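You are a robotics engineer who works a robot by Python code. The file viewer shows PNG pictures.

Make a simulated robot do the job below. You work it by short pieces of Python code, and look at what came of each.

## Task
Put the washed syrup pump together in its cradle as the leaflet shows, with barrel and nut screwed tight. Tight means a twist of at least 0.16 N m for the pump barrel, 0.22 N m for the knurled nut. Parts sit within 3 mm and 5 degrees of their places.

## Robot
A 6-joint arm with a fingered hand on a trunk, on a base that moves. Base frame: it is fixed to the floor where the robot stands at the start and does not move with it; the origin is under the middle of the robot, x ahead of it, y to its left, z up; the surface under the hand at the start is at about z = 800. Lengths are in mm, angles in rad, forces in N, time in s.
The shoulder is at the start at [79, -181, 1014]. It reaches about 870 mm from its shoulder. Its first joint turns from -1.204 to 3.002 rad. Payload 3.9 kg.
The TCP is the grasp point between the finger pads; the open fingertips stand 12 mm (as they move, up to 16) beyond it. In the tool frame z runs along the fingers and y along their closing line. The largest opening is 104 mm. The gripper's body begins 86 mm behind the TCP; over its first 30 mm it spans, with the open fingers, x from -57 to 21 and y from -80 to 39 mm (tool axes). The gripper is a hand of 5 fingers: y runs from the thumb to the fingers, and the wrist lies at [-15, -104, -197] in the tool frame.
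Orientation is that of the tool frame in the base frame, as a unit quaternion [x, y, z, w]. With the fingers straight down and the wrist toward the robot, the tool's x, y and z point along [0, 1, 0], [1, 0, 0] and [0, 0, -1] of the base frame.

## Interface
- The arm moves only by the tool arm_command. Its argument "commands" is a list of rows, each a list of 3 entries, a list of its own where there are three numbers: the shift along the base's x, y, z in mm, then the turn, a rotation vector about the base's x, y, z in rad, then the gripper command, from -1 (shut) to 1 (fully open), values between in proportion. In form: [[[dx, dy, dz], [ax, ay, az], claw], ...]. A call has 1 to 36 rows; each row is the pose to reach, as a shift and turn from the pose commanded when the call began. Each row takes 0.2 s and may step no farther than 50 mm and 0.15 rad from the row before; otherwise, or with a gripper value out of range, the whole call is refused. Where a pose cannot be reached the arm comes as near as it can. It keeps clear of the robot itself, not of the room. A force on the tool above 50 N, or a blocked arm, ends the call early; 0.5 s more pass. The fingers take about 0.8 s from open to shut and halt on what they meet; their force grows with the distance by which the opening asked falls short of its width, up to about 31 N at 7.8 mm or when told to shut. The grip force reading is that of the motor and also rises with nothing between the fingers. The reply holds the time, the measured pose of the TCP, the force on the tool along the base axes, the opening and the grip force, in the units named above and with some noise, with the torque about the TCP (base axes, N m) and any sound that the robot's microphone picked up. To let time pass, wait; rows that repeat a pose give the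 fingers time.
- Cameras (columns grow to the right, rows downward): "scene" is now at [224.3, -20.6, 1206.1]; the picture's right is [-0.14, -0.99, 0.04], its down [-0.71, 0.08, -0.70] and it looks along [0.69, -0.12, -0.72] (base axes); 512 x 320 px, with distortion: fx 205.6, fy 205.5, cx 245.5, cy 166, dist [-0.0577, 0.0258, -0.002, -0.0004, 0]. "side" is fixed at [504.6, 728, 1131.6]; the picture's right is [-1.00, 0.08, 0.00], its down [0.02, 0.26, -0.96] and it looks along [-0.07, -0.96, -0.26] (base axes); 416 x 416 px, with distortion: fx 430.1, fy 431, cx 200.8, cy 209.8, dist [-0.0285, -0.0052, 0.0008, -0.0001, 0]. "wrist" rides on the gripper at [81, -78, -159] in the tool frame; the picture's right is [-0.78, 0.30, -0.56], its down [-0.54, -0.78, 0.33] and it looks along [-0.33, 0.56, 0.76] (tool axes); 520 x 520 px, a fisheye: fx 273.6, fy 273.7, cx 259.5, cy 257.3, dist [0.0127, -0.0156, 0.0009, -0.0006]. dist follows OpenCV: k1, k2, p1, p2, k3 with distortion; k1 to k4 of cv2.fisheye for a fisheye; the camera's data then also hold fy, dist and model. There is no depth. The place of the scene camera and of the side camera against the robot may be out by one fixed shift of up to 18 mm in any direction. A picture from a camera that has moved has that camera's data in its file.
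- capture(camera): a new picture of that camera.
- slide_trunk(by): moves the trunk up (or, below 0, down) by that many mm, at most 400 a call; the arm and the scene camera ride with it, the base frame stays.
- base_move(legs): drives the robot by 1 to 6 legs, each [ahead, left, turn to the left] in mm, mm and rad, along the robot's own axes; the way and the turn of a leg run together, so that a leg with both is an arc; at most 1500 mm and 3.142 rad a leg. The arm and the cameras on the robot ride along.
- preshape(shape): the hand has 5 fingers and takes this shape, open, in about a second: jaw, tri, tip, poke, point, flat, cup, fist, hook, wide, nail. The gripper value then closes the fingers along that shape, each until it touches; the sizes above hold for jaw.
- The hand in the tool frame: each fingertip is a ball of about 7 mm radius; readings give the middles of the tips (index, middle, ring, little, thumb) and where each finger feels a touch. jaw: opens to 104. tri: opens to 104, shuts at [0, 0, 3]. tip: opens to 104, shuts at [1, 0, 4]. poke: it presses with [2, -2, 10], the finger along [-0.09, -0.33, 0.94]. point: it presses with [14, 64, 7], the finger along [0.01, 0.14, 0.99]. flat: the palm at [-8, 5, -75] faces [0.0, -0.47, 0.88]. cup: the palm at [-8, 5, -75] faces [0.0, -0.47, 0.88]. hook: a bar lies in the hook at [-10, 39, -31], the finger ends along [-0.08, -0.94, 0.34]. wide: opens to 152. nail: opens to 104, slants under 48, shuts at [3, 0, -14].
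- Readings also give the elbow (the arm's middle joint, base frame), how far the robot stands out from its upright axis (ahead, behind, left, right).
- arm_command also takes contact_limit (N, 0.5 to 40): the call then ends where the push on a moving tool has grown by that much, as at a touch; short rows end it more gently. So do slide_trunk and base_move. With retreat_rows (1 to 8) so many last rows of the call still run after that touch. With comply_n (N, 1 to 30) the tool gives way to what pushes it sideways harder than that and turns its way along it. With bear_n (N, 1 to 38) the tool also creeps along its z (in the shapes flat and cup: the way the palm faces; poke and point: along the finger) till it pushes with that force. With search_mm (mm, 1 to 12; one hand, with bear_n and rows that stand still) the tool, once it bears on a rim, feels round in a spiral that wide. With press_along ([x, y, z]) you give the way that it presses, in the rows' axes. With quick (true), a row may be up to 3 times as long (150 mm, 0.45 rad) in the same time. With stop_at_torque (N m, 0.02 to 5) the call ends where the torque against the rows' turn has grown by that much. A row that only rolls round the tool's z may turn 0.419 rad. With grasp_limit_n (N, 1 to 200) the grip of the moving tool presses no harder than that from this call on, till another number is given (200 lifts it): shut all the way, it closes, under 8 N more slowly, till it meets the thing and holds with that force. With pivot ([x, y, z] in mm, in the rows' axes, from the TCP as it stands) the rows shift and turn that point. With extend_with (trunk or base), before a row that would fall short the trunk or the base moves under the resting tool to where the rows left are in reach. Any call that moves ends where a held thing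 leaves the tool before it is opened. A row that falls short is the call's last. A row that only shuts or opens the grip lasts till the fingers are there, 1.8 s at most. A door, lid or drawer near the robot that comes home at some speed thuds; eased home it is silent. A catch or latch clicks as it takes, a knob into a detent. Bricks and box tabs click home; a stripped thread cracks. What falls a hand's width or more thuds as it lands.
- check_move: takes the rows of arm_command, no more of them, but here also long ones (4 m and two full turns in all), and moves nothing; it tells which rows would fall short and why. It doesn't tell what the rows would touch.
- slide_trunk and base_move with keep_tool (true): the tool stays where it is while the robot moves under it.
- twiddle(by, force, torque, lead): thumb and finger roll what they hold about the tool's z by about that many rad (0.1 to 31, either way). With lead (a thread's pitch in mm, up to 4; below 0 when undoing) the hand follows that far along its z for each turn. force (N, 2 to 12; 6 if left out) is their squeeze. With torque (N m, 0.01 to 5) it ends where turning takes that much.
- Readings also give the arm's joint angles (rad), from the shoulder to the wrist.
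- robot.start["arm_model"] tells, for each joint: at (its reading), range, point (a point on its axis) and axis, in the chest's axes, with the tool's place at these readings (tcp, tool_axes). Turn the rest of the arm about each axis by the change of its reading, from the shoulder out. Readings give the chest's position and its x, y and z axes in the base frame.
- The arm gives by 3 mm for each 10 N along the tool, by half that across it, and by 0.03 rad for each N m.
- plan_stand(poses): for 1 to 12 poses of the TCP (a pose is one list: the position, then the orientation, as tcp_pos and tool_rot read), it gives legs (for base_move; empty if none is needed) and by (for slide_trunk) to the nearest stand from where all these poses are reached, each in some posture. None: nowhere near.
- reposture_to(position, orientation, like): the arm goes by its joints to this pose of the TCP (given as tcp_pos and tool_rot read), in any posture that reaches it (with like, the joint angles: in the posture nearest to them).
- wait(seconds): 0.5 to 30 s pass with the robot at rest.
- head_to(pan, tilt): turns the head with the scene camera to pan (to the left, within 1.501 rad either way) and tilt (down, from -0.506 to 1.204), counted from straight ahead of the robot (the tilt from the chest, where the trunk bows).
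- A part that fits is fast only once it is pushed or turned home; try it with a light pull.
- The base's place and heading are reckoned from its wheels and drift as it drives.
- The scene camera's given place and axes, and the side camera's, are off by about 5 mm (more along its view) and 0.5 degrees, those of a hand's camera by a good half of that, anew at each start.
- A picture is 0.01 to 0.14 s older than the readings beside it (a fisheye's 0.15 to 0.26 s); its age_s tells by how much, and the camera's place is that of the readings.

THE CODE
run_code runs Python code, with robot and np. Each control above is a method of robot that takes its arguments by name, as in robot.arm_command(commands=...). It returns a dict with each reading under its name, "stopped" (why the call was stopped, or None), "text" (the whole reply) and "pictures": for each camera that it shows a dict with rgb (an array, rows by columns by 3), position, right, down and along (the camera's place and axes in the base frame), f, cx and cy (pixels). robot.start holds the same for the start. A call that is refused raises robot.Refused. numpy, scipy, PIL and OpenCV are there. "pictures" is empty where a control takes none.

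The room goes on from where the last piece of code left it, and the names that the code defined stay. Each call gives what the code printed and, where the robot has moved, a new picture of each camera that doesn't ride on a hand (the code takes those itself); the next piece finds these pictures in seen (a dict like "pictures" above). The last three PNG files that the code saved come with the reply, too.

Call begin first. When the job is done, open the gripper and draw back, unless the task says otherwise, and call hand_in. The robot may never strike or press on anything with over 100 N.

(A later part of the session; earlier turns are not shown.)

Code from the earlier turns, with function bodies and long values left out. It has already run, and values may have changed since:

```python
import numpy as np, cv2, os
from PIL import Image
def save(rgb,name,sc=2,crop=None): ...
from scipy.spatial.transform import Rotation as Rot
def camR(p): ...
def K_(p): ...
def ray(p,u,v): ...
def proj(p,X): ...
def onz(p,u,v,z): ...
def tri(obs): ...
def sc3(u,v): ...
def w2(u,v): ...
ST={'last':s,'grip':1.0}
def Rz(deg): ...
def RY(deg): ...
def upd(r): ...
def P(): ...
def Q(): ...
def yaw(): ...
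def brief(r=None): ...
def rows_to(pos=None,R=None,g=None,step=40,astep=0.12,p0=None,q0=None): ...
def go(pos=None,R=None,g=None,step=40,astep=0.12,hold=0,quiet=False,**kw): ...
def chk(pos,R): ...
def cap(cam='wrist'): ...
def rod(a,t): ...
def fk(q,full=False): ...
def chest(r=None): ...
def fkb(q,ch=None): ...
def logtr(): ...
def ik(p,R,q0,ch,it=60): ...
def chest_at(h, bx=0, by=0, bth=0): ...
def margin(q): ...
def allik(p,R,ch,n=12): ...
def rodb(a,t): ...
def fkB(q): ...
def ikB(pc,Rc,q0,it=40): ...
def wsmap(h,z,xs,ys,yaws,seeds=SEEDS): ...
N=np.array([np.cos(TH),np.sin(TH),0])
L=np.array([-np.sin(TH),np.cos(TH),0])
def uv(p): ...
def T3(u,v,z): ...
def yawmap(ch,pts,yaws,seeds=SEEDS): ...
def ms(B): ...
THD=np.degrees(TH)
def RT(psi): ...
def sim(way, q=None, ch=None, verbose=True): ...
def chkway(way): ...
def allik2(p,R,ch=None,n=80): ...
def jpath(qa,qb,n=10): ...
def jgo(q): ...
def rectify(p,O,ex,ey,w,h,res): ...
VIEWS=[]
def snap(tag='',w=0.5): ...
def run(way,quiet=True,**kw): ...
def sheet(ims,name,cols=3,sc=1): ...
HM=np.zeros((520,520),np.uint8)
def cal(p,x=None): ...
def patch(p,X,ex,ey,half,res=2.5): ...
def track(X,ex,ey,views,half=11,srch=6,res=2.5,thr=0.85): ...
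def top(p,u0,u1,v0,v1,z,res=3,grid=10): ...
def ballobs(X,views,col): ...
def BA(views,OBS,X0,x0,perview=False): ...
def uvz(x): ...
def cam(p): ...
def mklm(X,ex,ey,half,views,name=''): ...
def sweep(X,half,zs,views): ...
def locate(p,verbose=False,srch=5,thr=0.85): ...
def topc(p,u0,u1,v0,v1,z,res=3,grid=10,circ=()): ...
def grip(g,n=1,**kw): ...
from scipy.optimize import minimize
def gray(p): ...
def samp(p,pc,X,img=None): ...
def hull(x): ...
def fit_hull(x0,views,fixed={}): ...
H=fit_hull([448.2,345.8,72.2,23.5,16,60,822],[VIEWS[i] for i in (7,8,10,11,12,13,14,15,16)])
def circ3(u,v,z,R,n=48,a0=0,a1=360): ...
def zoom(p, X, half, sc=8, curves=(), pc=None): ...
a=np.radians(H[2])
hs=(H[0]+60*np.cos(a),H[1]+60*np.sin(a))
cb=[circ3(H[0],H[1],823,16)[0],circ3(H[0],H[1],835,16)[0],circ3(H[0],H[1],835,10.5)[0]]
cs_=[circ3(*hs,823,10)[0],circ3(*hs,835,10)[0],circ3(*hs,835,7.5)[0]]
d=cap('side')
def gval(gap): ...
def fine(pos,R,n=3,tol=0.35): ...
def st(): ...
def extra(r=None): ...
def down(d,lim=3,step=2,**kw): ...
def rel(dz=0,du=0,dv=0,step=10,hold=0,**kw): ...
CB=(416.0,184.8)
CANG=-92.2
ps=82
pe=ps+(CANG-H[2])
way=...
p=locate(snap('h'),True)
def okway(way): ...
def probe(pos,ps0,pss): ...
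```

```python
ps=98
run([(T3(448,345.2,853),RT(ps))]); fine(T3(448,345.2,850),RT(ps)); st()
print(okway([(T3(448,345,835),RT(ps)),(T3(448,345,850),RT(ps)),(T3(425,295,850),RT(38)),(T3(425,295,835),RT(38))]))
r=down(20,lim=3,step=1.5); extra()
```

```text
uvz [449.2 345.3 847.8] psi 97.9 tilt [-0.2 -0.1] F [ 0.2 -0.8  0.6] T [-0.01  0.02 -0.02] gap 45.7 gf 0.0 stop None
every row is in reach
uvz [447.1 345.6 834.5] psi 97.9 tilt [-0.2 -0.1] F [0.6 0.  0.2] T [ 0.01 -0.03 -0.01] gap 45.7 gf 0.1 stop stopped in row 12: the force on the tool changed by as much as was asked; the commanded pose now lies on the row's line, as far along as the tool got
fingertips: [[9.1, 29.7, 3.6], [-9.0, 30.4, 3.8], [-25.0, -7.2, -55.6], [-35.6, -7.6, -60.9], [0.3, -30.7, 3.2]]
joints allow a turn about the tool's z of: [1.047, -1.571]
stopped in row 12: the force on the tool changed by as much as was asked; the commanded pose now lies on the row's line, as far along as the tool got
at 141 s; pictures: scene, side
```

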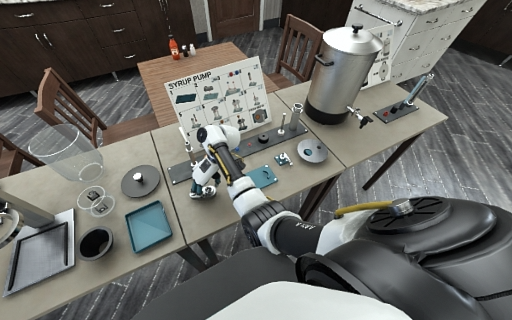

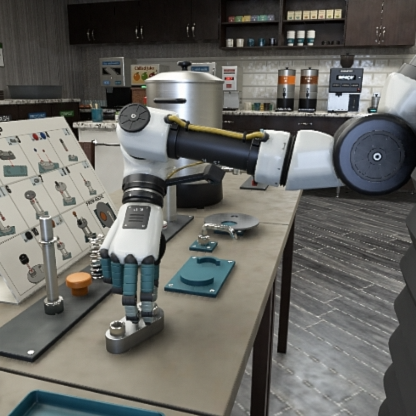

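```python
r=grip(-1,3,grasp_limit_n=22); st(); extra()
p=snap('g'); 
r=rel(dz=12,step=3,hold=3); extra()
p2=snap('g2'); d=cap('side')
sheet([zoom(p,T3(455,360,825),65,5),zoom(p2,T3(455,360,837),65,5),zoom(d,T3(455,360,837),65,5)],'a.png',3)
```

```text
uvz [447.  345.9 834.4] psi 97.9 tilt [-0.2  0.1] F [-0.1  0.5  0.2] T [ 0.07 -0.02  0.  ] gap 19.9 gf 21.8 stop None
mean force: [0.11, 0.49, 0.17]
fingertips: [[10.3, 17.2, 4.7], [-8.9, 16.8, 4.0], [-24.2, -5.6, -64.2], [-36.1, -8.2, -68.8], [0.6, -18.0, 2.8]]
touch: [[6.3, 12.7, 4.6], [-7.1, 12.4, 4.0], -, -, [0.1, -13.5, 2.3]]
joints allow a turn about the tool's z of: [1.047, -1.571]
uvz [448.7 344.4 845.8] psi 98.0 tilt [-0.3 -0.3] F [-0.1 -0.4 -3.9] T [-0.07  0.02  0.02] gap 19.8 gf 22.1 stop None
mean force: [-0.2, -0.32, -3.86]
fingertips: [[7.8, 17.7, 4.1], [-8.9, 16.8, 4.0], [-25.6, -3.7, -66.5], [-36.5, -5.3, -71.7], [2.1, -18.1, 3.7]]
touch: [[5.8, 14.0, 4.3], [-5.9, 13.7, 3.7], -, -, [2.1, -13.7, 3.0]]
joints allow a turn about the tool's z of: [1.047, -1.396]
at 146 s; pictures: scene, side, a.png
```

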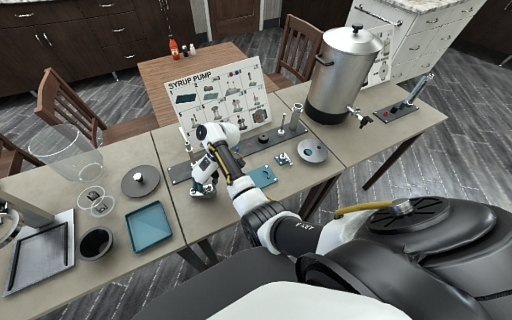

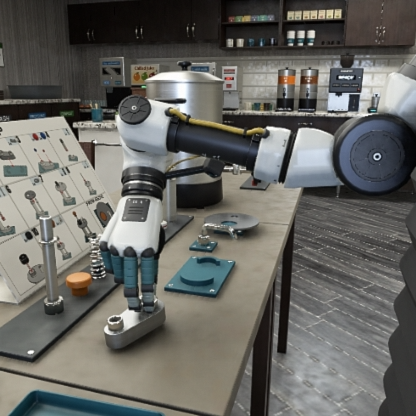

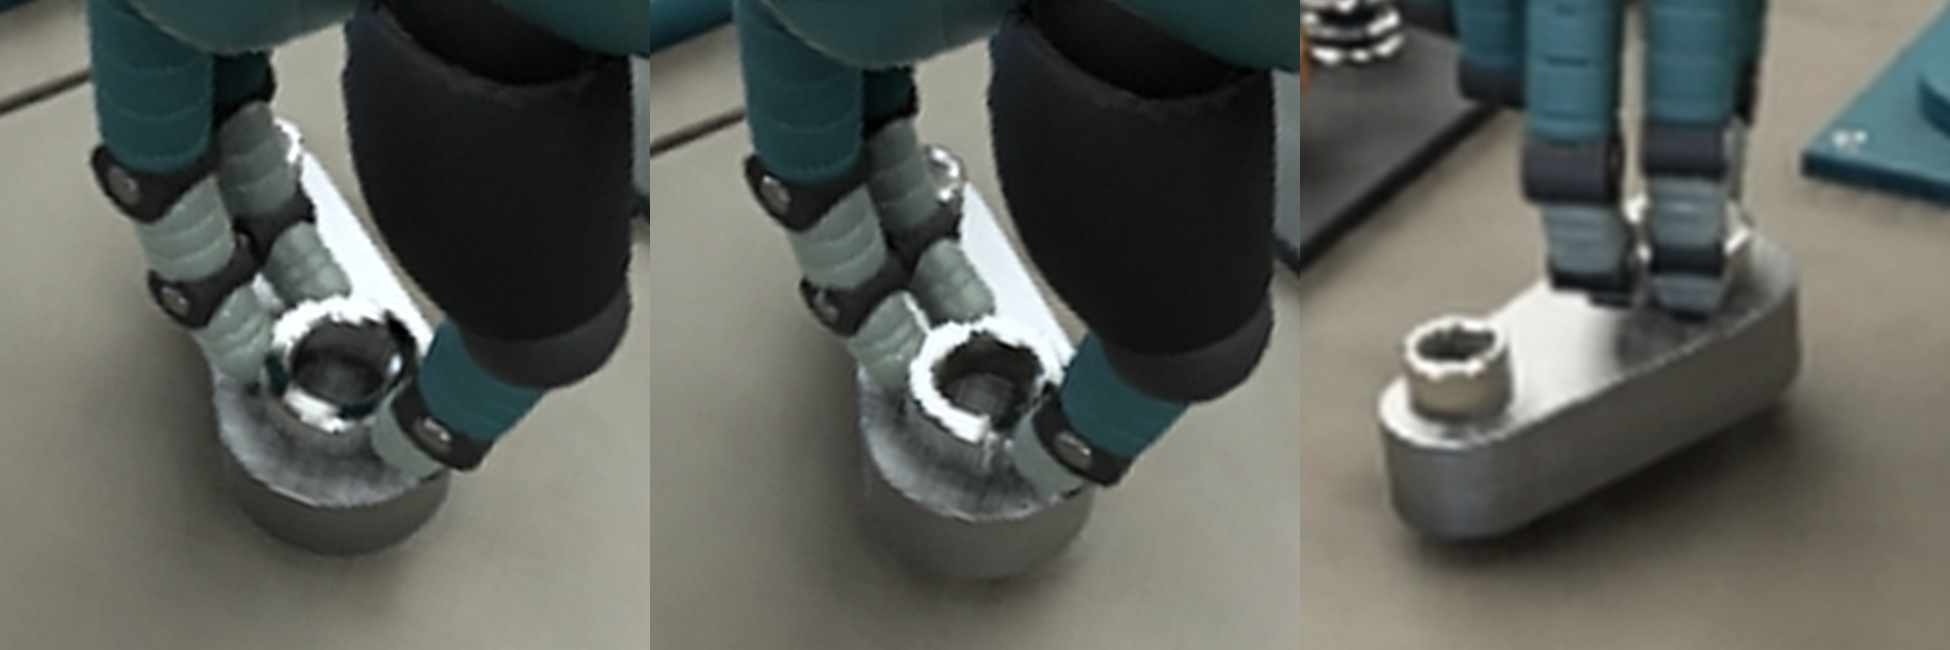

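```python
rel(dz=8,step=4)
run([(T3(425,297,854),RT(38))],step=8,astep=0.06); upd(robot.wait(seconds=0.5)); st()
r=down(16,lim=4,step=2); extra()
upd(robot.wait(seconds=0.5)); st()
```

```text
uvz [447.2 344.  853.6] psi 98.0 tilt [-0.3 -0.2] F [ 1.  -0.4 -4.1] T [-0.09  0.02  0.01] gap 19.3 gf 22.1 stop None
uvz [425.4 297.5 855.1] psi 37.9 tilt [ 0.3 -0.2] F [ 0.1 -0.3 -4. ] T [-0.04  0.09 -0.03] gap 19.7 gf 21.6 stop None
uvz [426.3 297.1 838.9] psi 38.0 tilt [ 0.4 -0.2] F [ 0.  -0.4 -3.9] T [-0.03  0.08  0.01] gap 19.8 gf 21.8 stop None
fingertips: [[9.6, 17.3, 3.6], [-9.1, 16.4, 3.7], [-25.7, -4.6, -66.3], [-36.5, -5.3, -71.7], [0.8, -19.6, 3.2]]
touch: [[6.8, 13.2, 3.4], [-7.0, 13.1, 4.1], -, -, [1.4, -13.7, 3.1]]
joints allow a turn about the tool's z of: [0.0, -1.396]
uvz [426.3 297.4 838.4] psi 38.0 tilt [ 0.4 -0.2] F [ 0.2  0.2 -3.8] T [-0.    0.06  0.04] gap 19.8 gf 21.5 stop None
at 154 s; pictures: scene, side
```

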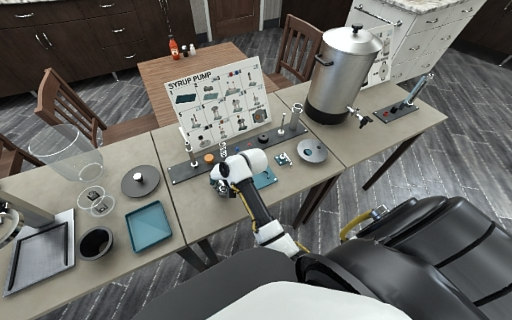

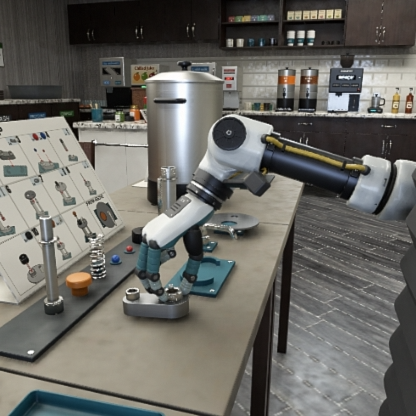

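```python
r=down(7,lim=5,step=1); upd(robot.wait(seconds=0.5)); st()
if ST['last']['mean force'][2]>-1.5:
    grip(gval(50),2); st()
    rel(dz=45,step=10)
    a=locate(snap('m1'),True)
    run([(T3(435,270,890),RT(70))]); b=locate(snap('m2'),True)
    run([(T3(440,280,880),RT(100))]); c=locate(snap('m3'),True)
    sheet([topc(x,385,520,255,355,823,4) for x in (a,b,c)],'a.png',3)
```

```text
uvz [425.1 297.  834.1] psi 38.0 tilt [ 0.4 -0.2] F [-0.8  0.5 -2.3] T [ 0.03 -0.01  0.03] gap 19.5 gf 21.5 stop stopped in row 7: the force on the tool changed by as much as was asked; the commanded pose now lies on the row's line, as far along as the tool got
uvz [425.4 296.9 834.1] psi 38.0 tilt [ 0.4 -0.2] F [-0.7  0.2 -1.7] T [ 0.01  0.03 -0.01] gap 19.5 gf 22.1 stop None
at 157 s; pictures: scene, side
```

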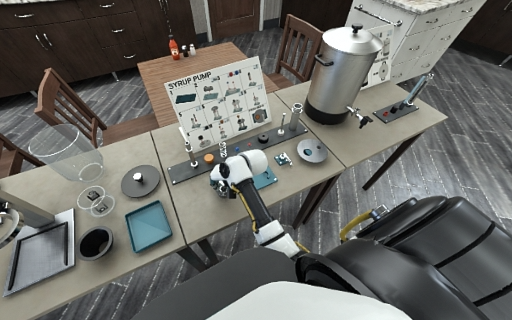

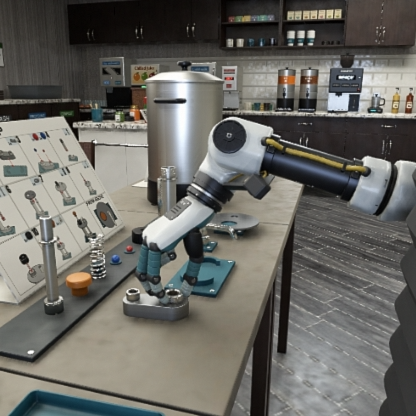

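```python
rel(dz=-1,hold=2)
grip(gval(50),2); st()
rel(dz=45,step=10)
a=locate(snap('m1'),True)
run([(T3(435,270,890),RT(70))]); b=locate(snap('m2'),True)
run([(T3(440,280,880),RT(100))]); c=locate(snap('m3'),True)
sheet([topc(x,385,520,255,355,823,4) for x in (a,b,c)],'a.png',3)
```

```text
uvz [425.4 296.9 834.2] psi 38.0 tilt [ 0.4 -0.2] F [-0.8  0.2 -2.2] T [-0.01 -0.01  0.02] gap 19.5 gf 21.9 stop None
uvz [425.3 296.7 833.8] psi 38.2 tilt [0.3 0.2] F [-0.4  0.   1. ] T [ 0.01 -0.05  0.04] gap 49.8 gf 0.1 stop None
uvz [426.2 297.6 878.6] psi 37.9 tilt [0.1 0.1] F [ 0.6  1.5 -0.2] T [-0.03  0.02 -0.01] gap 50.3 gf 0.0 stop None
m1 n 15 res 0.06 dtcp uvz [0.493 0.931 0.184] drot [-0.035 -0.163 -0.09 ]
m2 n 6 res 0.05 dtcp uvz [0.784 1.388 0.277] drot [ 0.051 -0.067  0.04 ]
m3 n 3 res 0.06 dtcp uvz [1.392 0.181 0.375] drot [-0.001 -0.052  0.047]
at 165 s; pictures: scene, side, a.png
```

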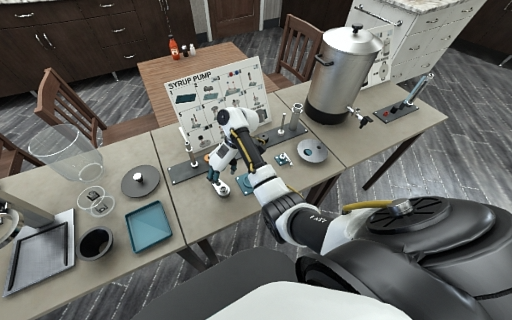

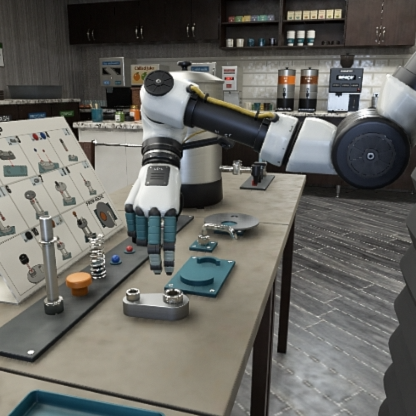

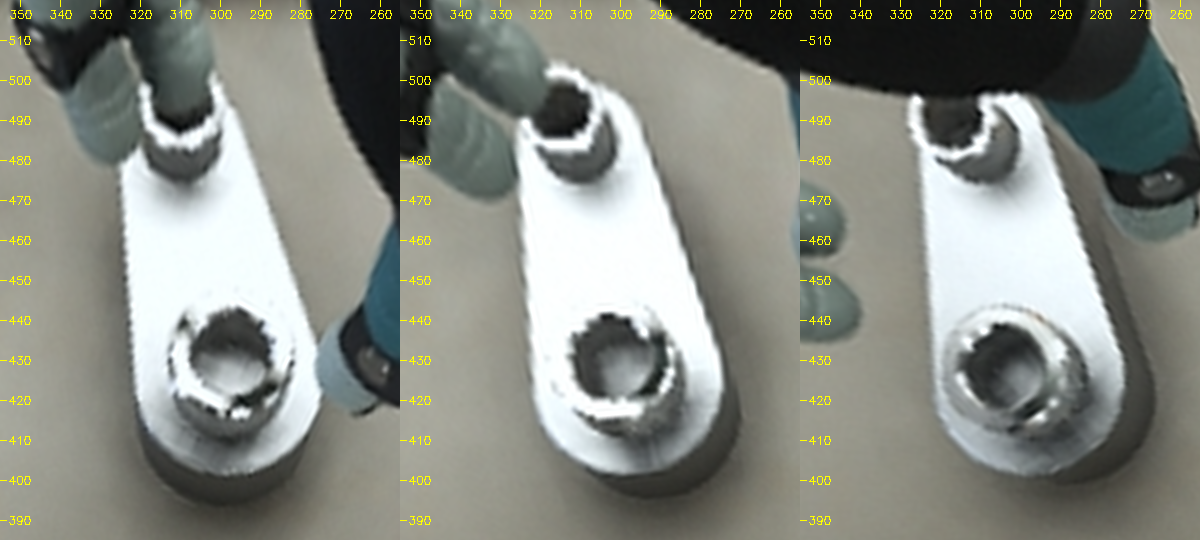

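```python
FX={3:23.56,4:15.73,5:60.0,6:822.9}
H=fit_hull([425.5,298.7,11,23.56,15.73,60,822.9],[a,b,c],FX); print(H)
an=np.radians(H[2]); G=T3(H[0]+22*np.cos(an),H[1]+22*np.sin(an),818)-T3(1,0.7,0); ps=H[2]+90
grip(gval(66))
print(okway([(G+[0,0,40],RT(ps)),(G,RT(ps)),(G+[0,0,40],RT(ps)),(T3(415,163,860),RT(-2.2)),(T3(415,163,824),RT(-2.2))]))
run([(G+[0,0,40],RT(ps))]); st()
r=go(G,RT(ps),step=4,contact_limit=5,quiet=True); st()
p=locate(snap('pre'),True); save(p['rgb'],'a.png',4,(150,200,370,420))
```

```text
[424.92  297.853  11.417  23.56   15.73   60.    822.9  ]
every row is in reach
uvz [446.  301.7 859.3] psi 101.5 tilt [ 0.1 -0.2] F [ 0.6 -0.6  0. ] T [0. 0. 0.] gap 64.3 gf 0.1 stop None
uvz [445.2 301.8 816.4] psi 101.5 tilt [-0.  -0.3] F [-0.3  0.4 -1.3] T [-0.01 -0.03 -0.02] gap 64.3 gf 0.0 stop None
few landmarks 1
at 170 s; pictures: scene, side, a.png
```

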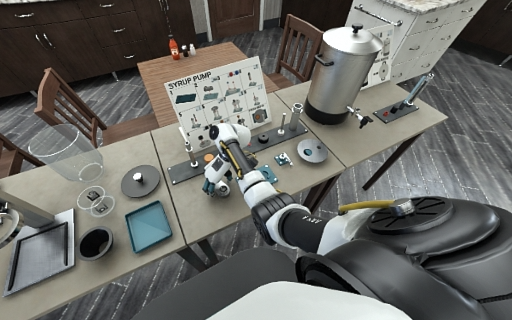

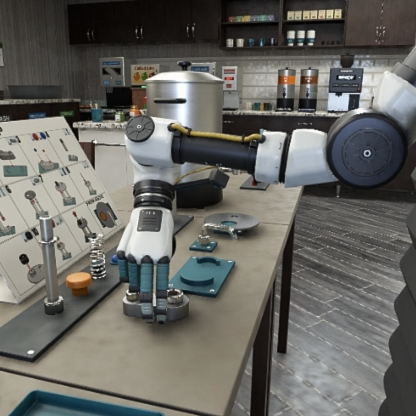

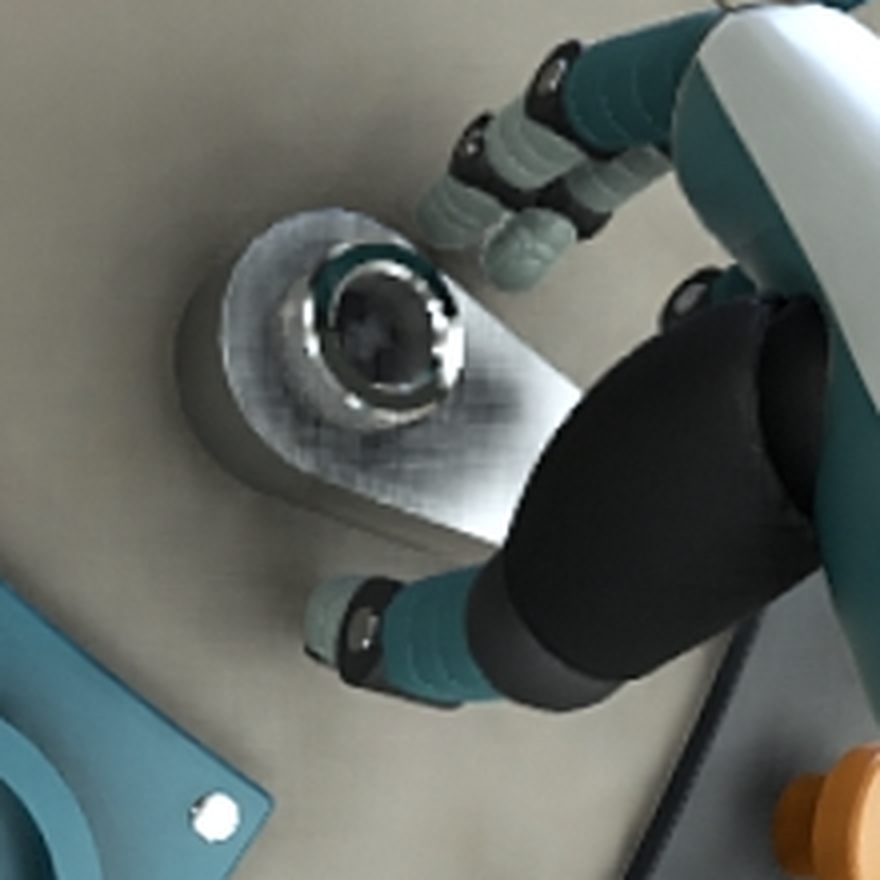

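```python
r=grip(-1,3,grasp_limit_n=24); st(); extra()
r=rel(dz=12,step=3,hold=3); extra()
rel(dz=22,step=8)
run([(T3(415,163,852),RT(-2.2))],step=12,astep=0.08); 
p=locate(snap('c1'),True); st(); d=cap('side')
save(p['rgb'],'a.png',4,(130,200,370,440)); save(d['rgb'],'b.png',8,(140,220,260,320))
```

```text
uvz [445.4 301.9 816.4] psi 101.5 tilt [-0.  -0.3] F [-0.2  0.2  0.2] T [-0.03  0.01  0.02] gap 34.5 gf 24.3 stop None
mean force: [-0.16, 0.24, 0.15]
fingertips: [[8.9, 24.9, 3.5], [-9.4, 23.6, 4.0], [-25.1, -5.6, -65.6], [-36.9, -5.4, -69.7], [-1.0, -26.1, 3.0]]
touch: [[8.1, 22.0, 3.3], [-8.9, 19.9, 5.3], -, -, [0.1, -22.0, 3.3]]
joints allow a turn about the tool's z of: [1.222, -1.396]
uvz [445.5 303.7 831.2] psi 101.5 tilt [-0.  -0.3] F [-0.3 -0.1 -4.4] T [ 0.    0.   -0.02] gap 34.7 gf 24.0 stop None
mean force: [-0.29, -0.04, -4.4]
fingertips: [[8.9, 24.9, 3.5], [-8.8, 23.9, 3.5], [-25.5, -3.5, -65.2], [-37.1, -5.0, -70.8], [-1.0, -26.1, 3.0]]
touch: [[7.6, 22.2, 4.6], [-7.8, 19.9, 3.9], -, -, [0.0, -22.3, 3.3]]
joints allow a turn about the tool's z of: [1.222, -1.396]
uvz [444.7 303.1 852.7] psi 101.5 tilt [-0.  -0.3] F [-0.3 -0.2 -4.6] T [0.   0.   0.02] gap 34.7 gf 23.8 stop None
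c1 n 46 res 0.05 dtcp uvz [ 0.046 -0.145 -0.166] drot [ 0.04  -0.002 -0.072]
uvz [416.2 162.8 851.6] psi -2.4 tilt [0.3 0. ] F [-0.   0.2 -4.4] T [ 0.01  0.03 -0.01] gap 34.4 gf 23.6 stop None
at 180 s; pictures: scene, side, a.png, b.png
```

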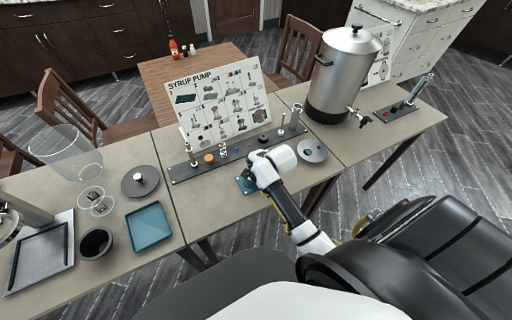

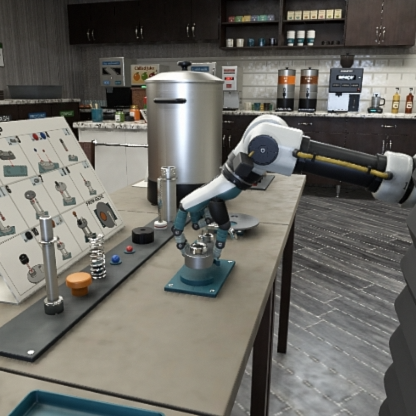

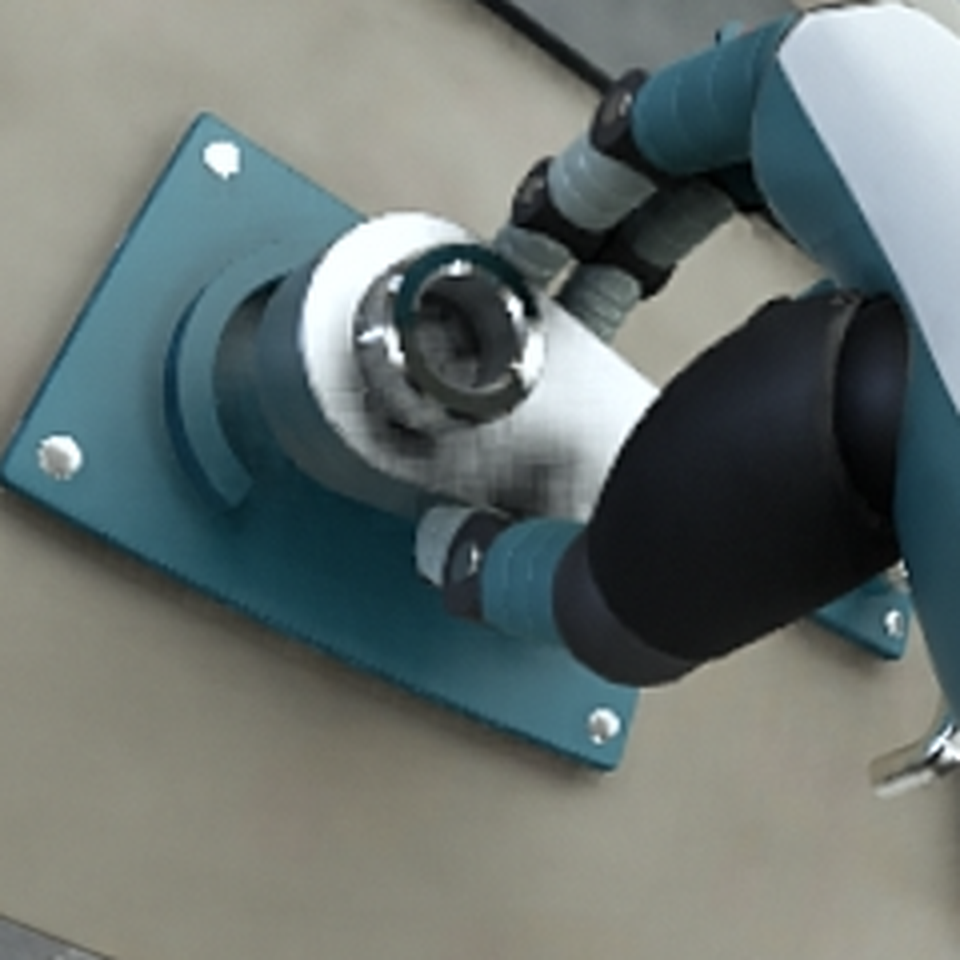

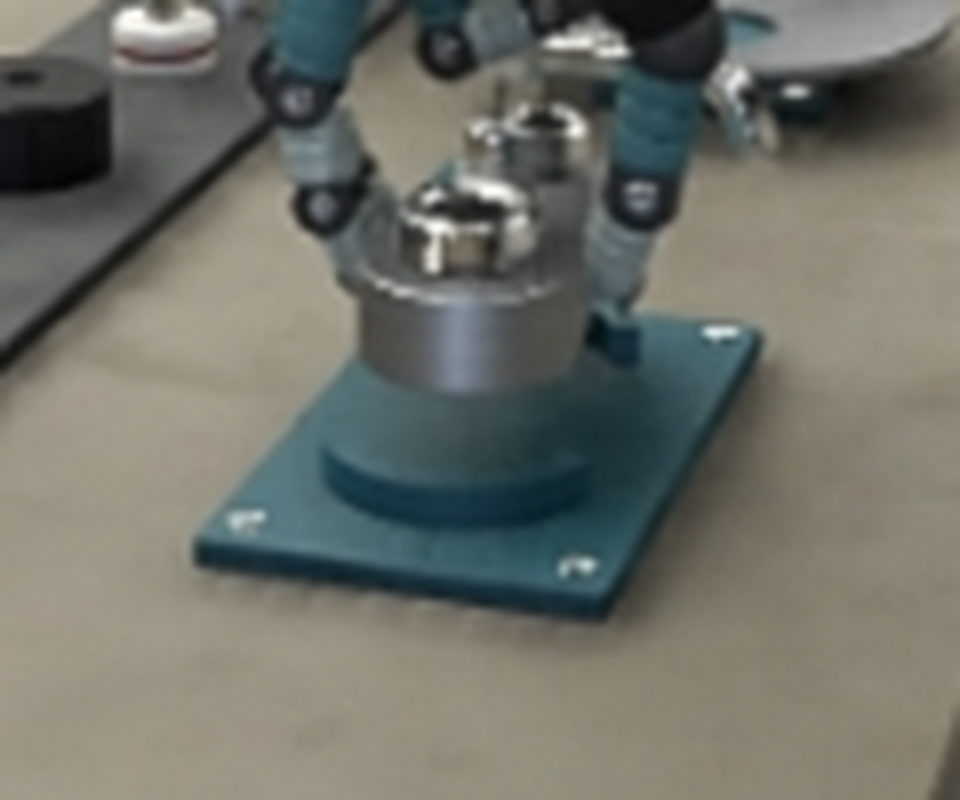

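```python
def fit_arc(x0,a0,a1,views,sign,fixz=None,dr=0.7,chan=None):
    cams=[cam(p) for p in views]
    def f(x):
        X,n=circ3(x[0],x[1],x[2] if fixz is None else fixz,x[3],40,a0,a1); tot=0
        for p_,c in zip(views,cams):
            m=proj(c,X).round().astype(int).clip(0,519); vis=HM[m[:,1],m[:,0]]==0
            d=samp(p_,c,X-dr*n)-samp(p_,c,X+dr*n); d=np.abs(d) if sign==0 else sign*d
            tot+=np.sum(np.clip(d,-20,60)*vis)
        return -tot
    o=minimize(f,np.array(x0,float),method='Powell',options=dict(xtol=0.02,direc=np.eye(4)*0.3)); x=o.x
    if fixz is not None: x[2]=fixz
    return x
vs=[VIEWS[i] for i in (2,3,4,5,6,7,8,9,10,11,12)]
print('big inner',fit_arc([416,184.9,816,24.4],18,160,vs,-1)); print('big outer',fit_arc([416,184.9,816,31],18,160,vs,1))
print('small inner',fit_arc([413.7,124.4,816,17],-162,-22,vs,-1)); print('small outer',fit_arc([413.7,124.4,816,23.5],-162,-22,vs,1))
def fit_hull_vis(x0,p,fixed,sel):
    c=cam(p); idx=np.where(sel(hull(np.array(x0))[0]))[0]
    def f(x):
        x=x.copy()
        for k,v in fixed.items(): x[k]=v
        X,n=hull(x); X=X[idx];n=n[idx]; return -np.sum(np.clip(samp(p,c,X-0.5*n)-samp(p,c,X+0.5*n),-20,70))
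    o=minimize(f,np.array(x0,float),method='Powell',options=dict(xtol=0.02,direc=np.eye(7)*0.3)); x=o.x
    for k,v in fixed.items(): x[k]=v
    return x
fx=dict(FX); fx[6]=857.8
Hh=fit_hull_vis([417,185,-92.2,23.56,15.73,60,857.8],p,fx,lambda X:(X@L>140)); print(Hh)
fx.pop(6); print(fit_hull_vis(Hh,p,fx,lambda X:(X@L>140)))
Image.fromarray(zoom(p,T3(416,175,858),55,9,[hull(Hh)[0],circ3(Hh[0],Hh[1],Hh[6]+12,15)[0],circ3(Hh[0],Hh[1],Hh[6]+12,9.7)[0],circ3(416,184.9,816,24.4,30,18,160)[0]])).save('a.png')
```

```text
big inner [415.844 184.325 818.863  24.633]
big outer [415.689 184.537 818.621  31.257]
small inner [413.474 123.717 818.242  16.383]
small outer [413.268 124.133 818.399  23.364]
[415.145 183.391 -93.2    23.56   15.73   60.    857.8  ]
[415.145 183.378 -93.194  23.56   15.73   60.    857.816]
at 180 s; pictures: a.png
```

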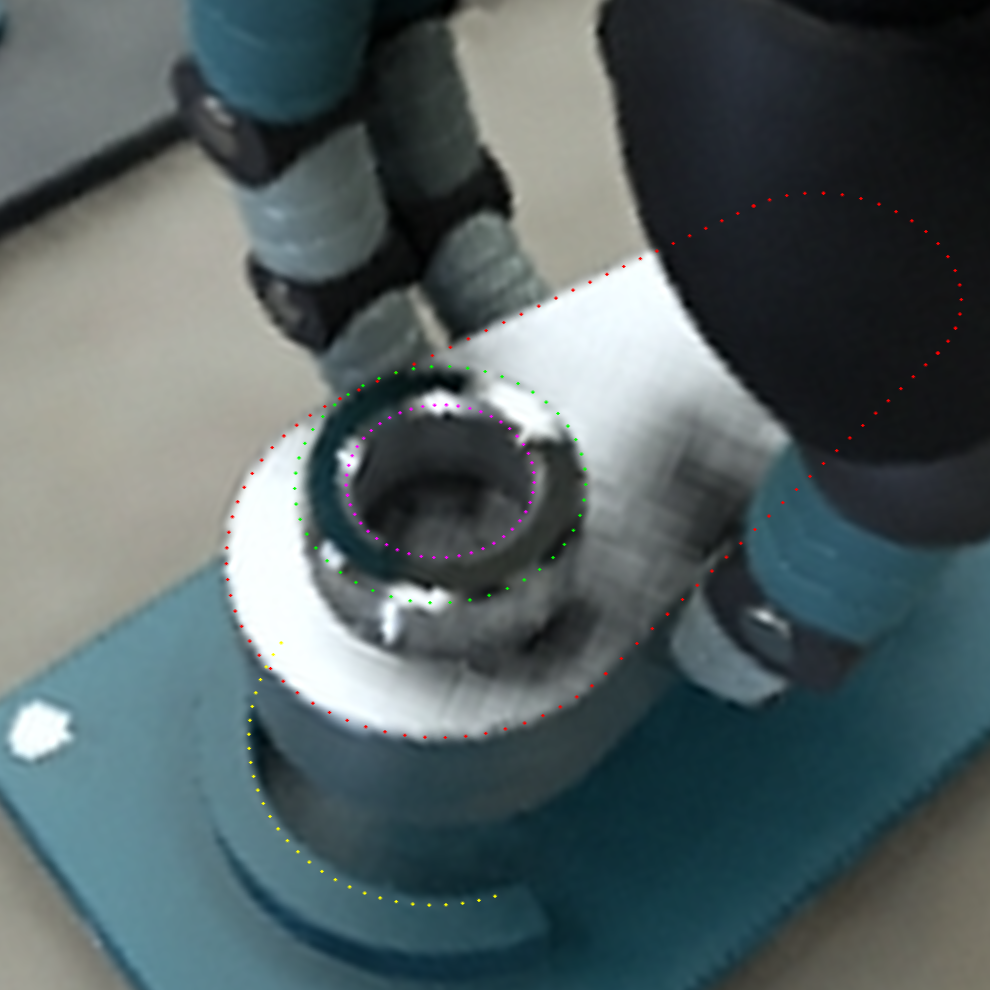

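```python
CB=np.array([415.75,184.4]); CS=np.array([413.4,124.1]); CANG=np.degrees(np.arctan2(*(CS-CB)[::-1]))
def drel(du=0,dv=0,dz=0,dyaw=0,n=4,hold=0,**kw):
    d=T3(du,dv,dz); w=np.array([0,0,np.radians(dyaw)]); rows=[[(d*(i+1)/n).tolist(),(w*(i+1)/n).tolist(),ST['grip']] for i in range(n)]
    r=upd(robot.arm_command(commands=rows+[rows[-1]]*hold,**kw)); st(); return r
z0=P()[2]
drel(0.9,1.0,-13,0.9,n=5,contact_limit=4)
p=locate(snap('c2'),True); st()
fx=dict(FX); fx[6]=857.8+P()[2]+p['dtcp'][2]-z0+0.17
Hh=fit_hull_vis([415.7,184.4,-92.2,23.56,15.73,60,fx[6]],p,fx,lambda X:(X@L>140)); print(Hh,CANG)
Image.fromarray(zoom(p,T3(416,175,845),55,9,[hull(Hh)[0]])).save('a.png')
```

```text
uvz [417.3 164.8 839.4] psi -1.3 tilt [0.1 0.2] F [-0.7 -0.1 -4.6] T [-0.01 -0.03  0.  ] gap 34.4 gf 23.7 stop None
c2 n 44 res 0.04 dtcp uvz [0.767 0.863 0.54 ] drot [-0.034 -0.014 -0.038]
uvz [417.4 164.9 839.3] psi -1.3 tilt [0.1 0.2] F [-0.1 -0.3 -4.2] T [ 0.03 -0.01  0.01] gap 34.4 gf 24.1 stop None
[415.645 185.127 -92.141  23.56   15.73   60.    846.21 ] -92.2317906718089
at 182 s; pictures: scene, side, a.png
```

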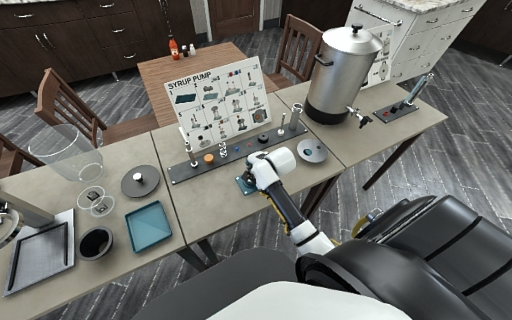

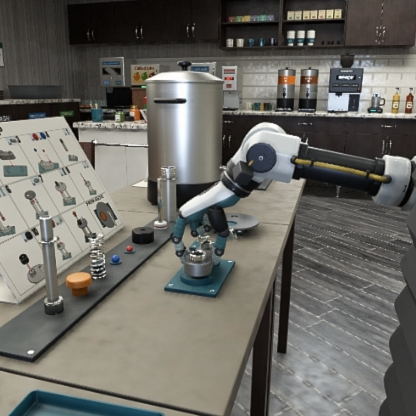

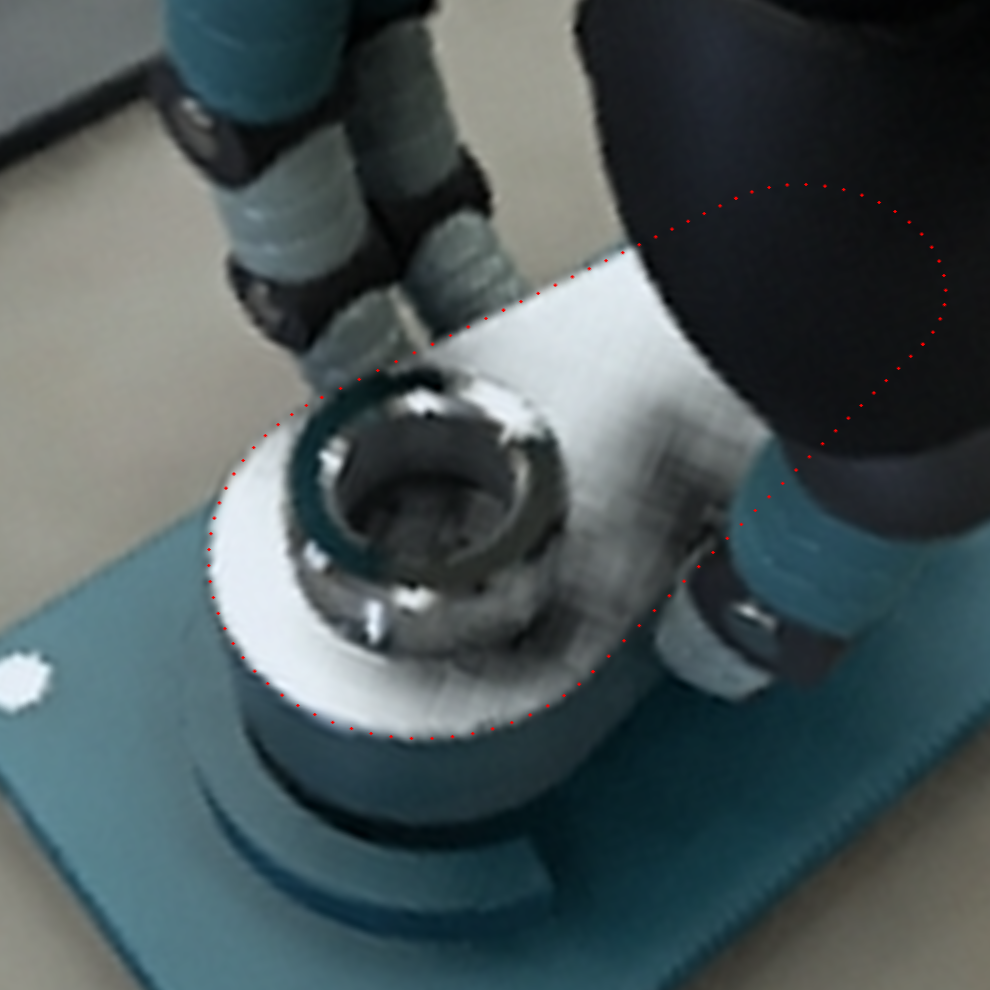

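```python
p1=[v for v in VIEWS if v['tag']=='c1'][-1]; p2=p
def xfer(X,pa,pb):
    a,b=cam(pa),cam(pb); return b['position']+camR(b)@camR(a).T@(X-a['position'])
print(uvz(xfer(T3(415.145,183.39,857.8),p1,p2)),uvz(cam(p1)['position']),uvz(cam(p2)['position']))
a=gray(p1)[250:330,200:270];b=gray(p2)[250:330,200:270]
print(cv2.phaseCorrelate(gray(p1)[262:310,222:268].astype(np.float64),gray(p2)[262:310,222:268].astype(np.float64)))
sheet([p1['rgb'][235:335,185:305],p2['rgb'][235:335,185:305]],'a.png',2,7)
```

```text
[416.407 184.604 844.78 ] [ 336.34   247.299 1010.589] [336.524 246.66  997.773]
((0.04299450414719175, -0.016194825822559267), 0.9490366934693478)
at 182 s; pictures: a.png
```

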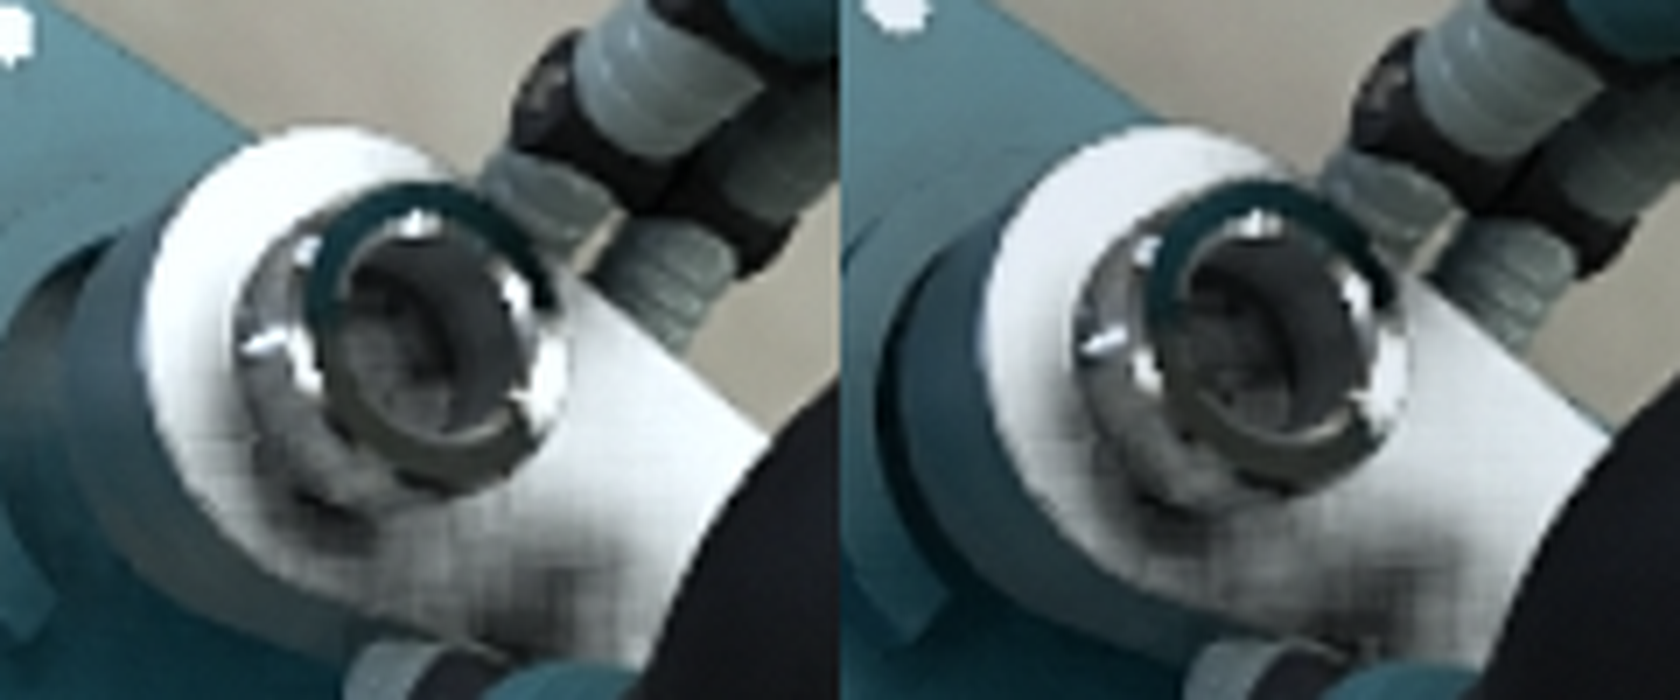

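```python
for v in VIEWS:
    Rm=v['Q'].as_matrix(); print(v['tag'].ljust(18),np.round(Rm.T@(v['position']-v['tcp']),1),np.round(Rm.T@v['along'],4),np.round(uvz(v.get('dtcp',np.zeros(3))),1), np.round(Rm.T@(cam(v)['position']-v['tcp']),1))
```

```text
B                  [  79.7  -78.5 -159.3] [-0.335  0.557  0.76 ] [ 0.1  0.  -0.4] [  79.6  -81.6 -158.9]
500,20,1010,-10    [  80.8  -78.8 -159.8] [-0.335  0.554  0.762] [ 0.4 -0.4 -0. ] [  80.3  -81.7 -159.6]
450,20,980,20      [  80.1  -80.3 -159.3] [-0.334  0.555  0.762] [0.6 0.7 0.3] [  80.5  -82.9 -159.4]
430,60,900,0       [  82.1  -78.7 -159.9] [-0.335  0.558  0.759] [ 0.7 -0.4 -1.1] [  81.4  -81.1 -158.8]
430,100,900,-35    [  80.   -76.1 -158.8] [-0.335  0.555  0.761] [-0.4  1.2  0.3] [  80.5  -80.3 -159. ]
430,130,900,-70    [  81.8  -78.2 -158.4] [-0.335  0.554  0.762] [-0.3 -0.5  0.2] [  81.3  -81.  -158.6]
450,150,960,-30    [  79.3  -77.4 -156.4] [-0.335  0.557  0.76 ] [-0.9  1.2  0.8] [  79.9  -81.8 -157.2]
450,170,960,10     [  80.9  -77.1 -159.4] [-0.334  0.553  0.763] [-0.  -0.3  0.6] [  80.5  -80.6 -159.8]
450,170,900,40     [  80.2  -77.8 -159.3] [-0.335  0.554  0.762] [-0.3  0.3 -1.3] [  80.5  -81.1 -157.9]
450,200,900,75     [  80.9  -77.9 -157.3] [-0.333  0.554  0.763] [0.1 0.  1.3] [  80.7  -81.5 -158.3]
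480,180,1000,60    [  82.6  -79.4 -160.2] [-0.333  0.557  0.76 ] [ 0.7 -0.8 -0.2] [  81.5  -82.9 -160. ]
520,170,1000,20    [  81.3  -79.1 -160.4] [-0.333  0.555  0.762] [-0.1 -0.3 -0.4] [  80.9  -82.5 -159.9]
470,230,960,40     [  81.4  -78.6 -157.6] [-0.335  0.555  0.761] [0.2 0.5 0.6] [  81.5  -81.6 -158. ]
450,270,900,30     [  80.4  -78.5 -158.7] [-0.336  0.557  0.759] [ 0.3  0.2 -0.8] [  80.2  -81.3 -157.9]
450,290,860,60     [  81.4  -79.1 -158.3] [-0.333  0.555  0.762] [ 0.  -0.  -0.1] [  81.2  -82.4 -158.2]
450,330,900,85     [  80.8  -76.8 -159.2] [-0.336  0.555  0.761] [ 0.3 -0.6 -0.1] [  80.3  -80.6 -159. ]
480,300,1000,50    [  81.4  -78.  -158.7] [-0.334  0.554  0.762] [ 0.9 -0.3  0.1] [  80.5  -81.1 -158.5]
h                  [  81.2  -79.4 -157.5] [-0.334  0.556  0.761] [0.3 1.4 0.9] [  81.3  -81.3 -158.1]
g                  [  79.7  -79.2 -158.3] [-0.335  0.555  0.762] [0. 0. 0.] [  79.5  -82.5 -158.2]
g2                 [  82.7  -78.  -156.2] [-0.336  0.555  0.761] [0. 0. 0.] [  82.6  -81.2 -156.1]
m1                 [  80.6  -79.5 -158.2] [-0.332  0.556  0.762] [0.5 0.9 0.2] [  81.4  -82.  -157.9]
m2                 [  81.7  -80.1 -159.1] [-0.335  0.555  0.761] [0.8 1.4 0.3] [  81.3  -82.  -159.1]
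m3                 [  82.2  -77.6 -159.3] [-0.334  0.556  0.761] [1.4 0.2 0.4] [  80.7  -81.  -159.6]
pre                [  82.3  -78.6 -158.8] [-0.337  0.557  0.759] [0. 0. 0.] [  82.1  -81.9 -158.7]
c1                 [  81.6  -79.3 -159.6] [-0.336  0.554  0.762] [ 0.  -0.1 -0.2] [  81.2  -82.4 -159.4]
c2                 [  79.5  -79.8 -158. ] [-0.335  0.556  0.761] [0.8 0.9 0.5] [  80.4  -82.4 -158.4]
at 182 s; pictures: none, as the robot has not moved
```

```python
gv=[v for v in VIEWS if v.get('nlm',0)>=10]
CT=np.mean([v['Q'].as_matrix().T@(cam(v)['position']-v['tcp']) for v in gv],0)
CR=Rot.from_matrix([v['Q'].as_matrix().T@camR(cam(v)) for v in gv]).mean().as_matrix()
print(CT)
def truepose(v):
    c=cam(v); Rt=camR(c)@CR.T; return c['position']-Rt@CT,Rot.from_matrix(Rt)
def look(tag='',verbose=True):
    v=locate(snap(tag)); T,R=truepose(v); v['T']=T; v['R']=R; m=R.as_matrix()
    if verbose: print(tag,'n',v['nlm'],'true uvz',np.round(uvz(T),2),'psi %.2f'%(np.degrees(np.arctan2(m[1,1],m[0,1]))-THD),'tilt',np.round(np.degrees(uv(m[:,2])),2),'read',np.round(uvz(v['tcp']),1),'F',np.round(uvz(np.array(ST['last']['mean force'])),1))
    return v
print(uvz(truepose(p2)[0]))
drel(-0.6,-0.2,-2,n=2)
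r=down(18,lim=6,step=1.5); 
p=look('c3'); d=cap('side')
save(p['rgb'],'a.png',4,(130,200,370,440)); save(d['rgb'],'b.png',8,(140,220,260,320))
```

```text
[  80.703  -81.66  -158.748]
[416.74  164.458 839.058]
uvz [417.3 163.5 837.4] psi -1.3 tilt [-0.   0.2] F [ 0.9  0.3 -4.7] T [-0.02  0.    0.  ] gap 34.4 gf 23.9 stop None
uvz [415.4 164.6 826. ] psi -1.5 tilt [0.1 0.1] F [ 1.4 -1.3 -2. ] T [-0.02  0.07 -0.01] gap 34.6 gf 23.8 stop stopped in row 12: the force on the tool changed by as much as was asked; the commanded pose now lies on the row's line, as far along as the tool got
c3 n 44 true uvz [415.46 164.55 825.48] psi -1.39 tilt [0.07 0.09] read [415.4 164.6 826. ] F [ 0.2 -1.4 -1.9]
at 186 s; pictures: scene, side, a.png, b.png
```

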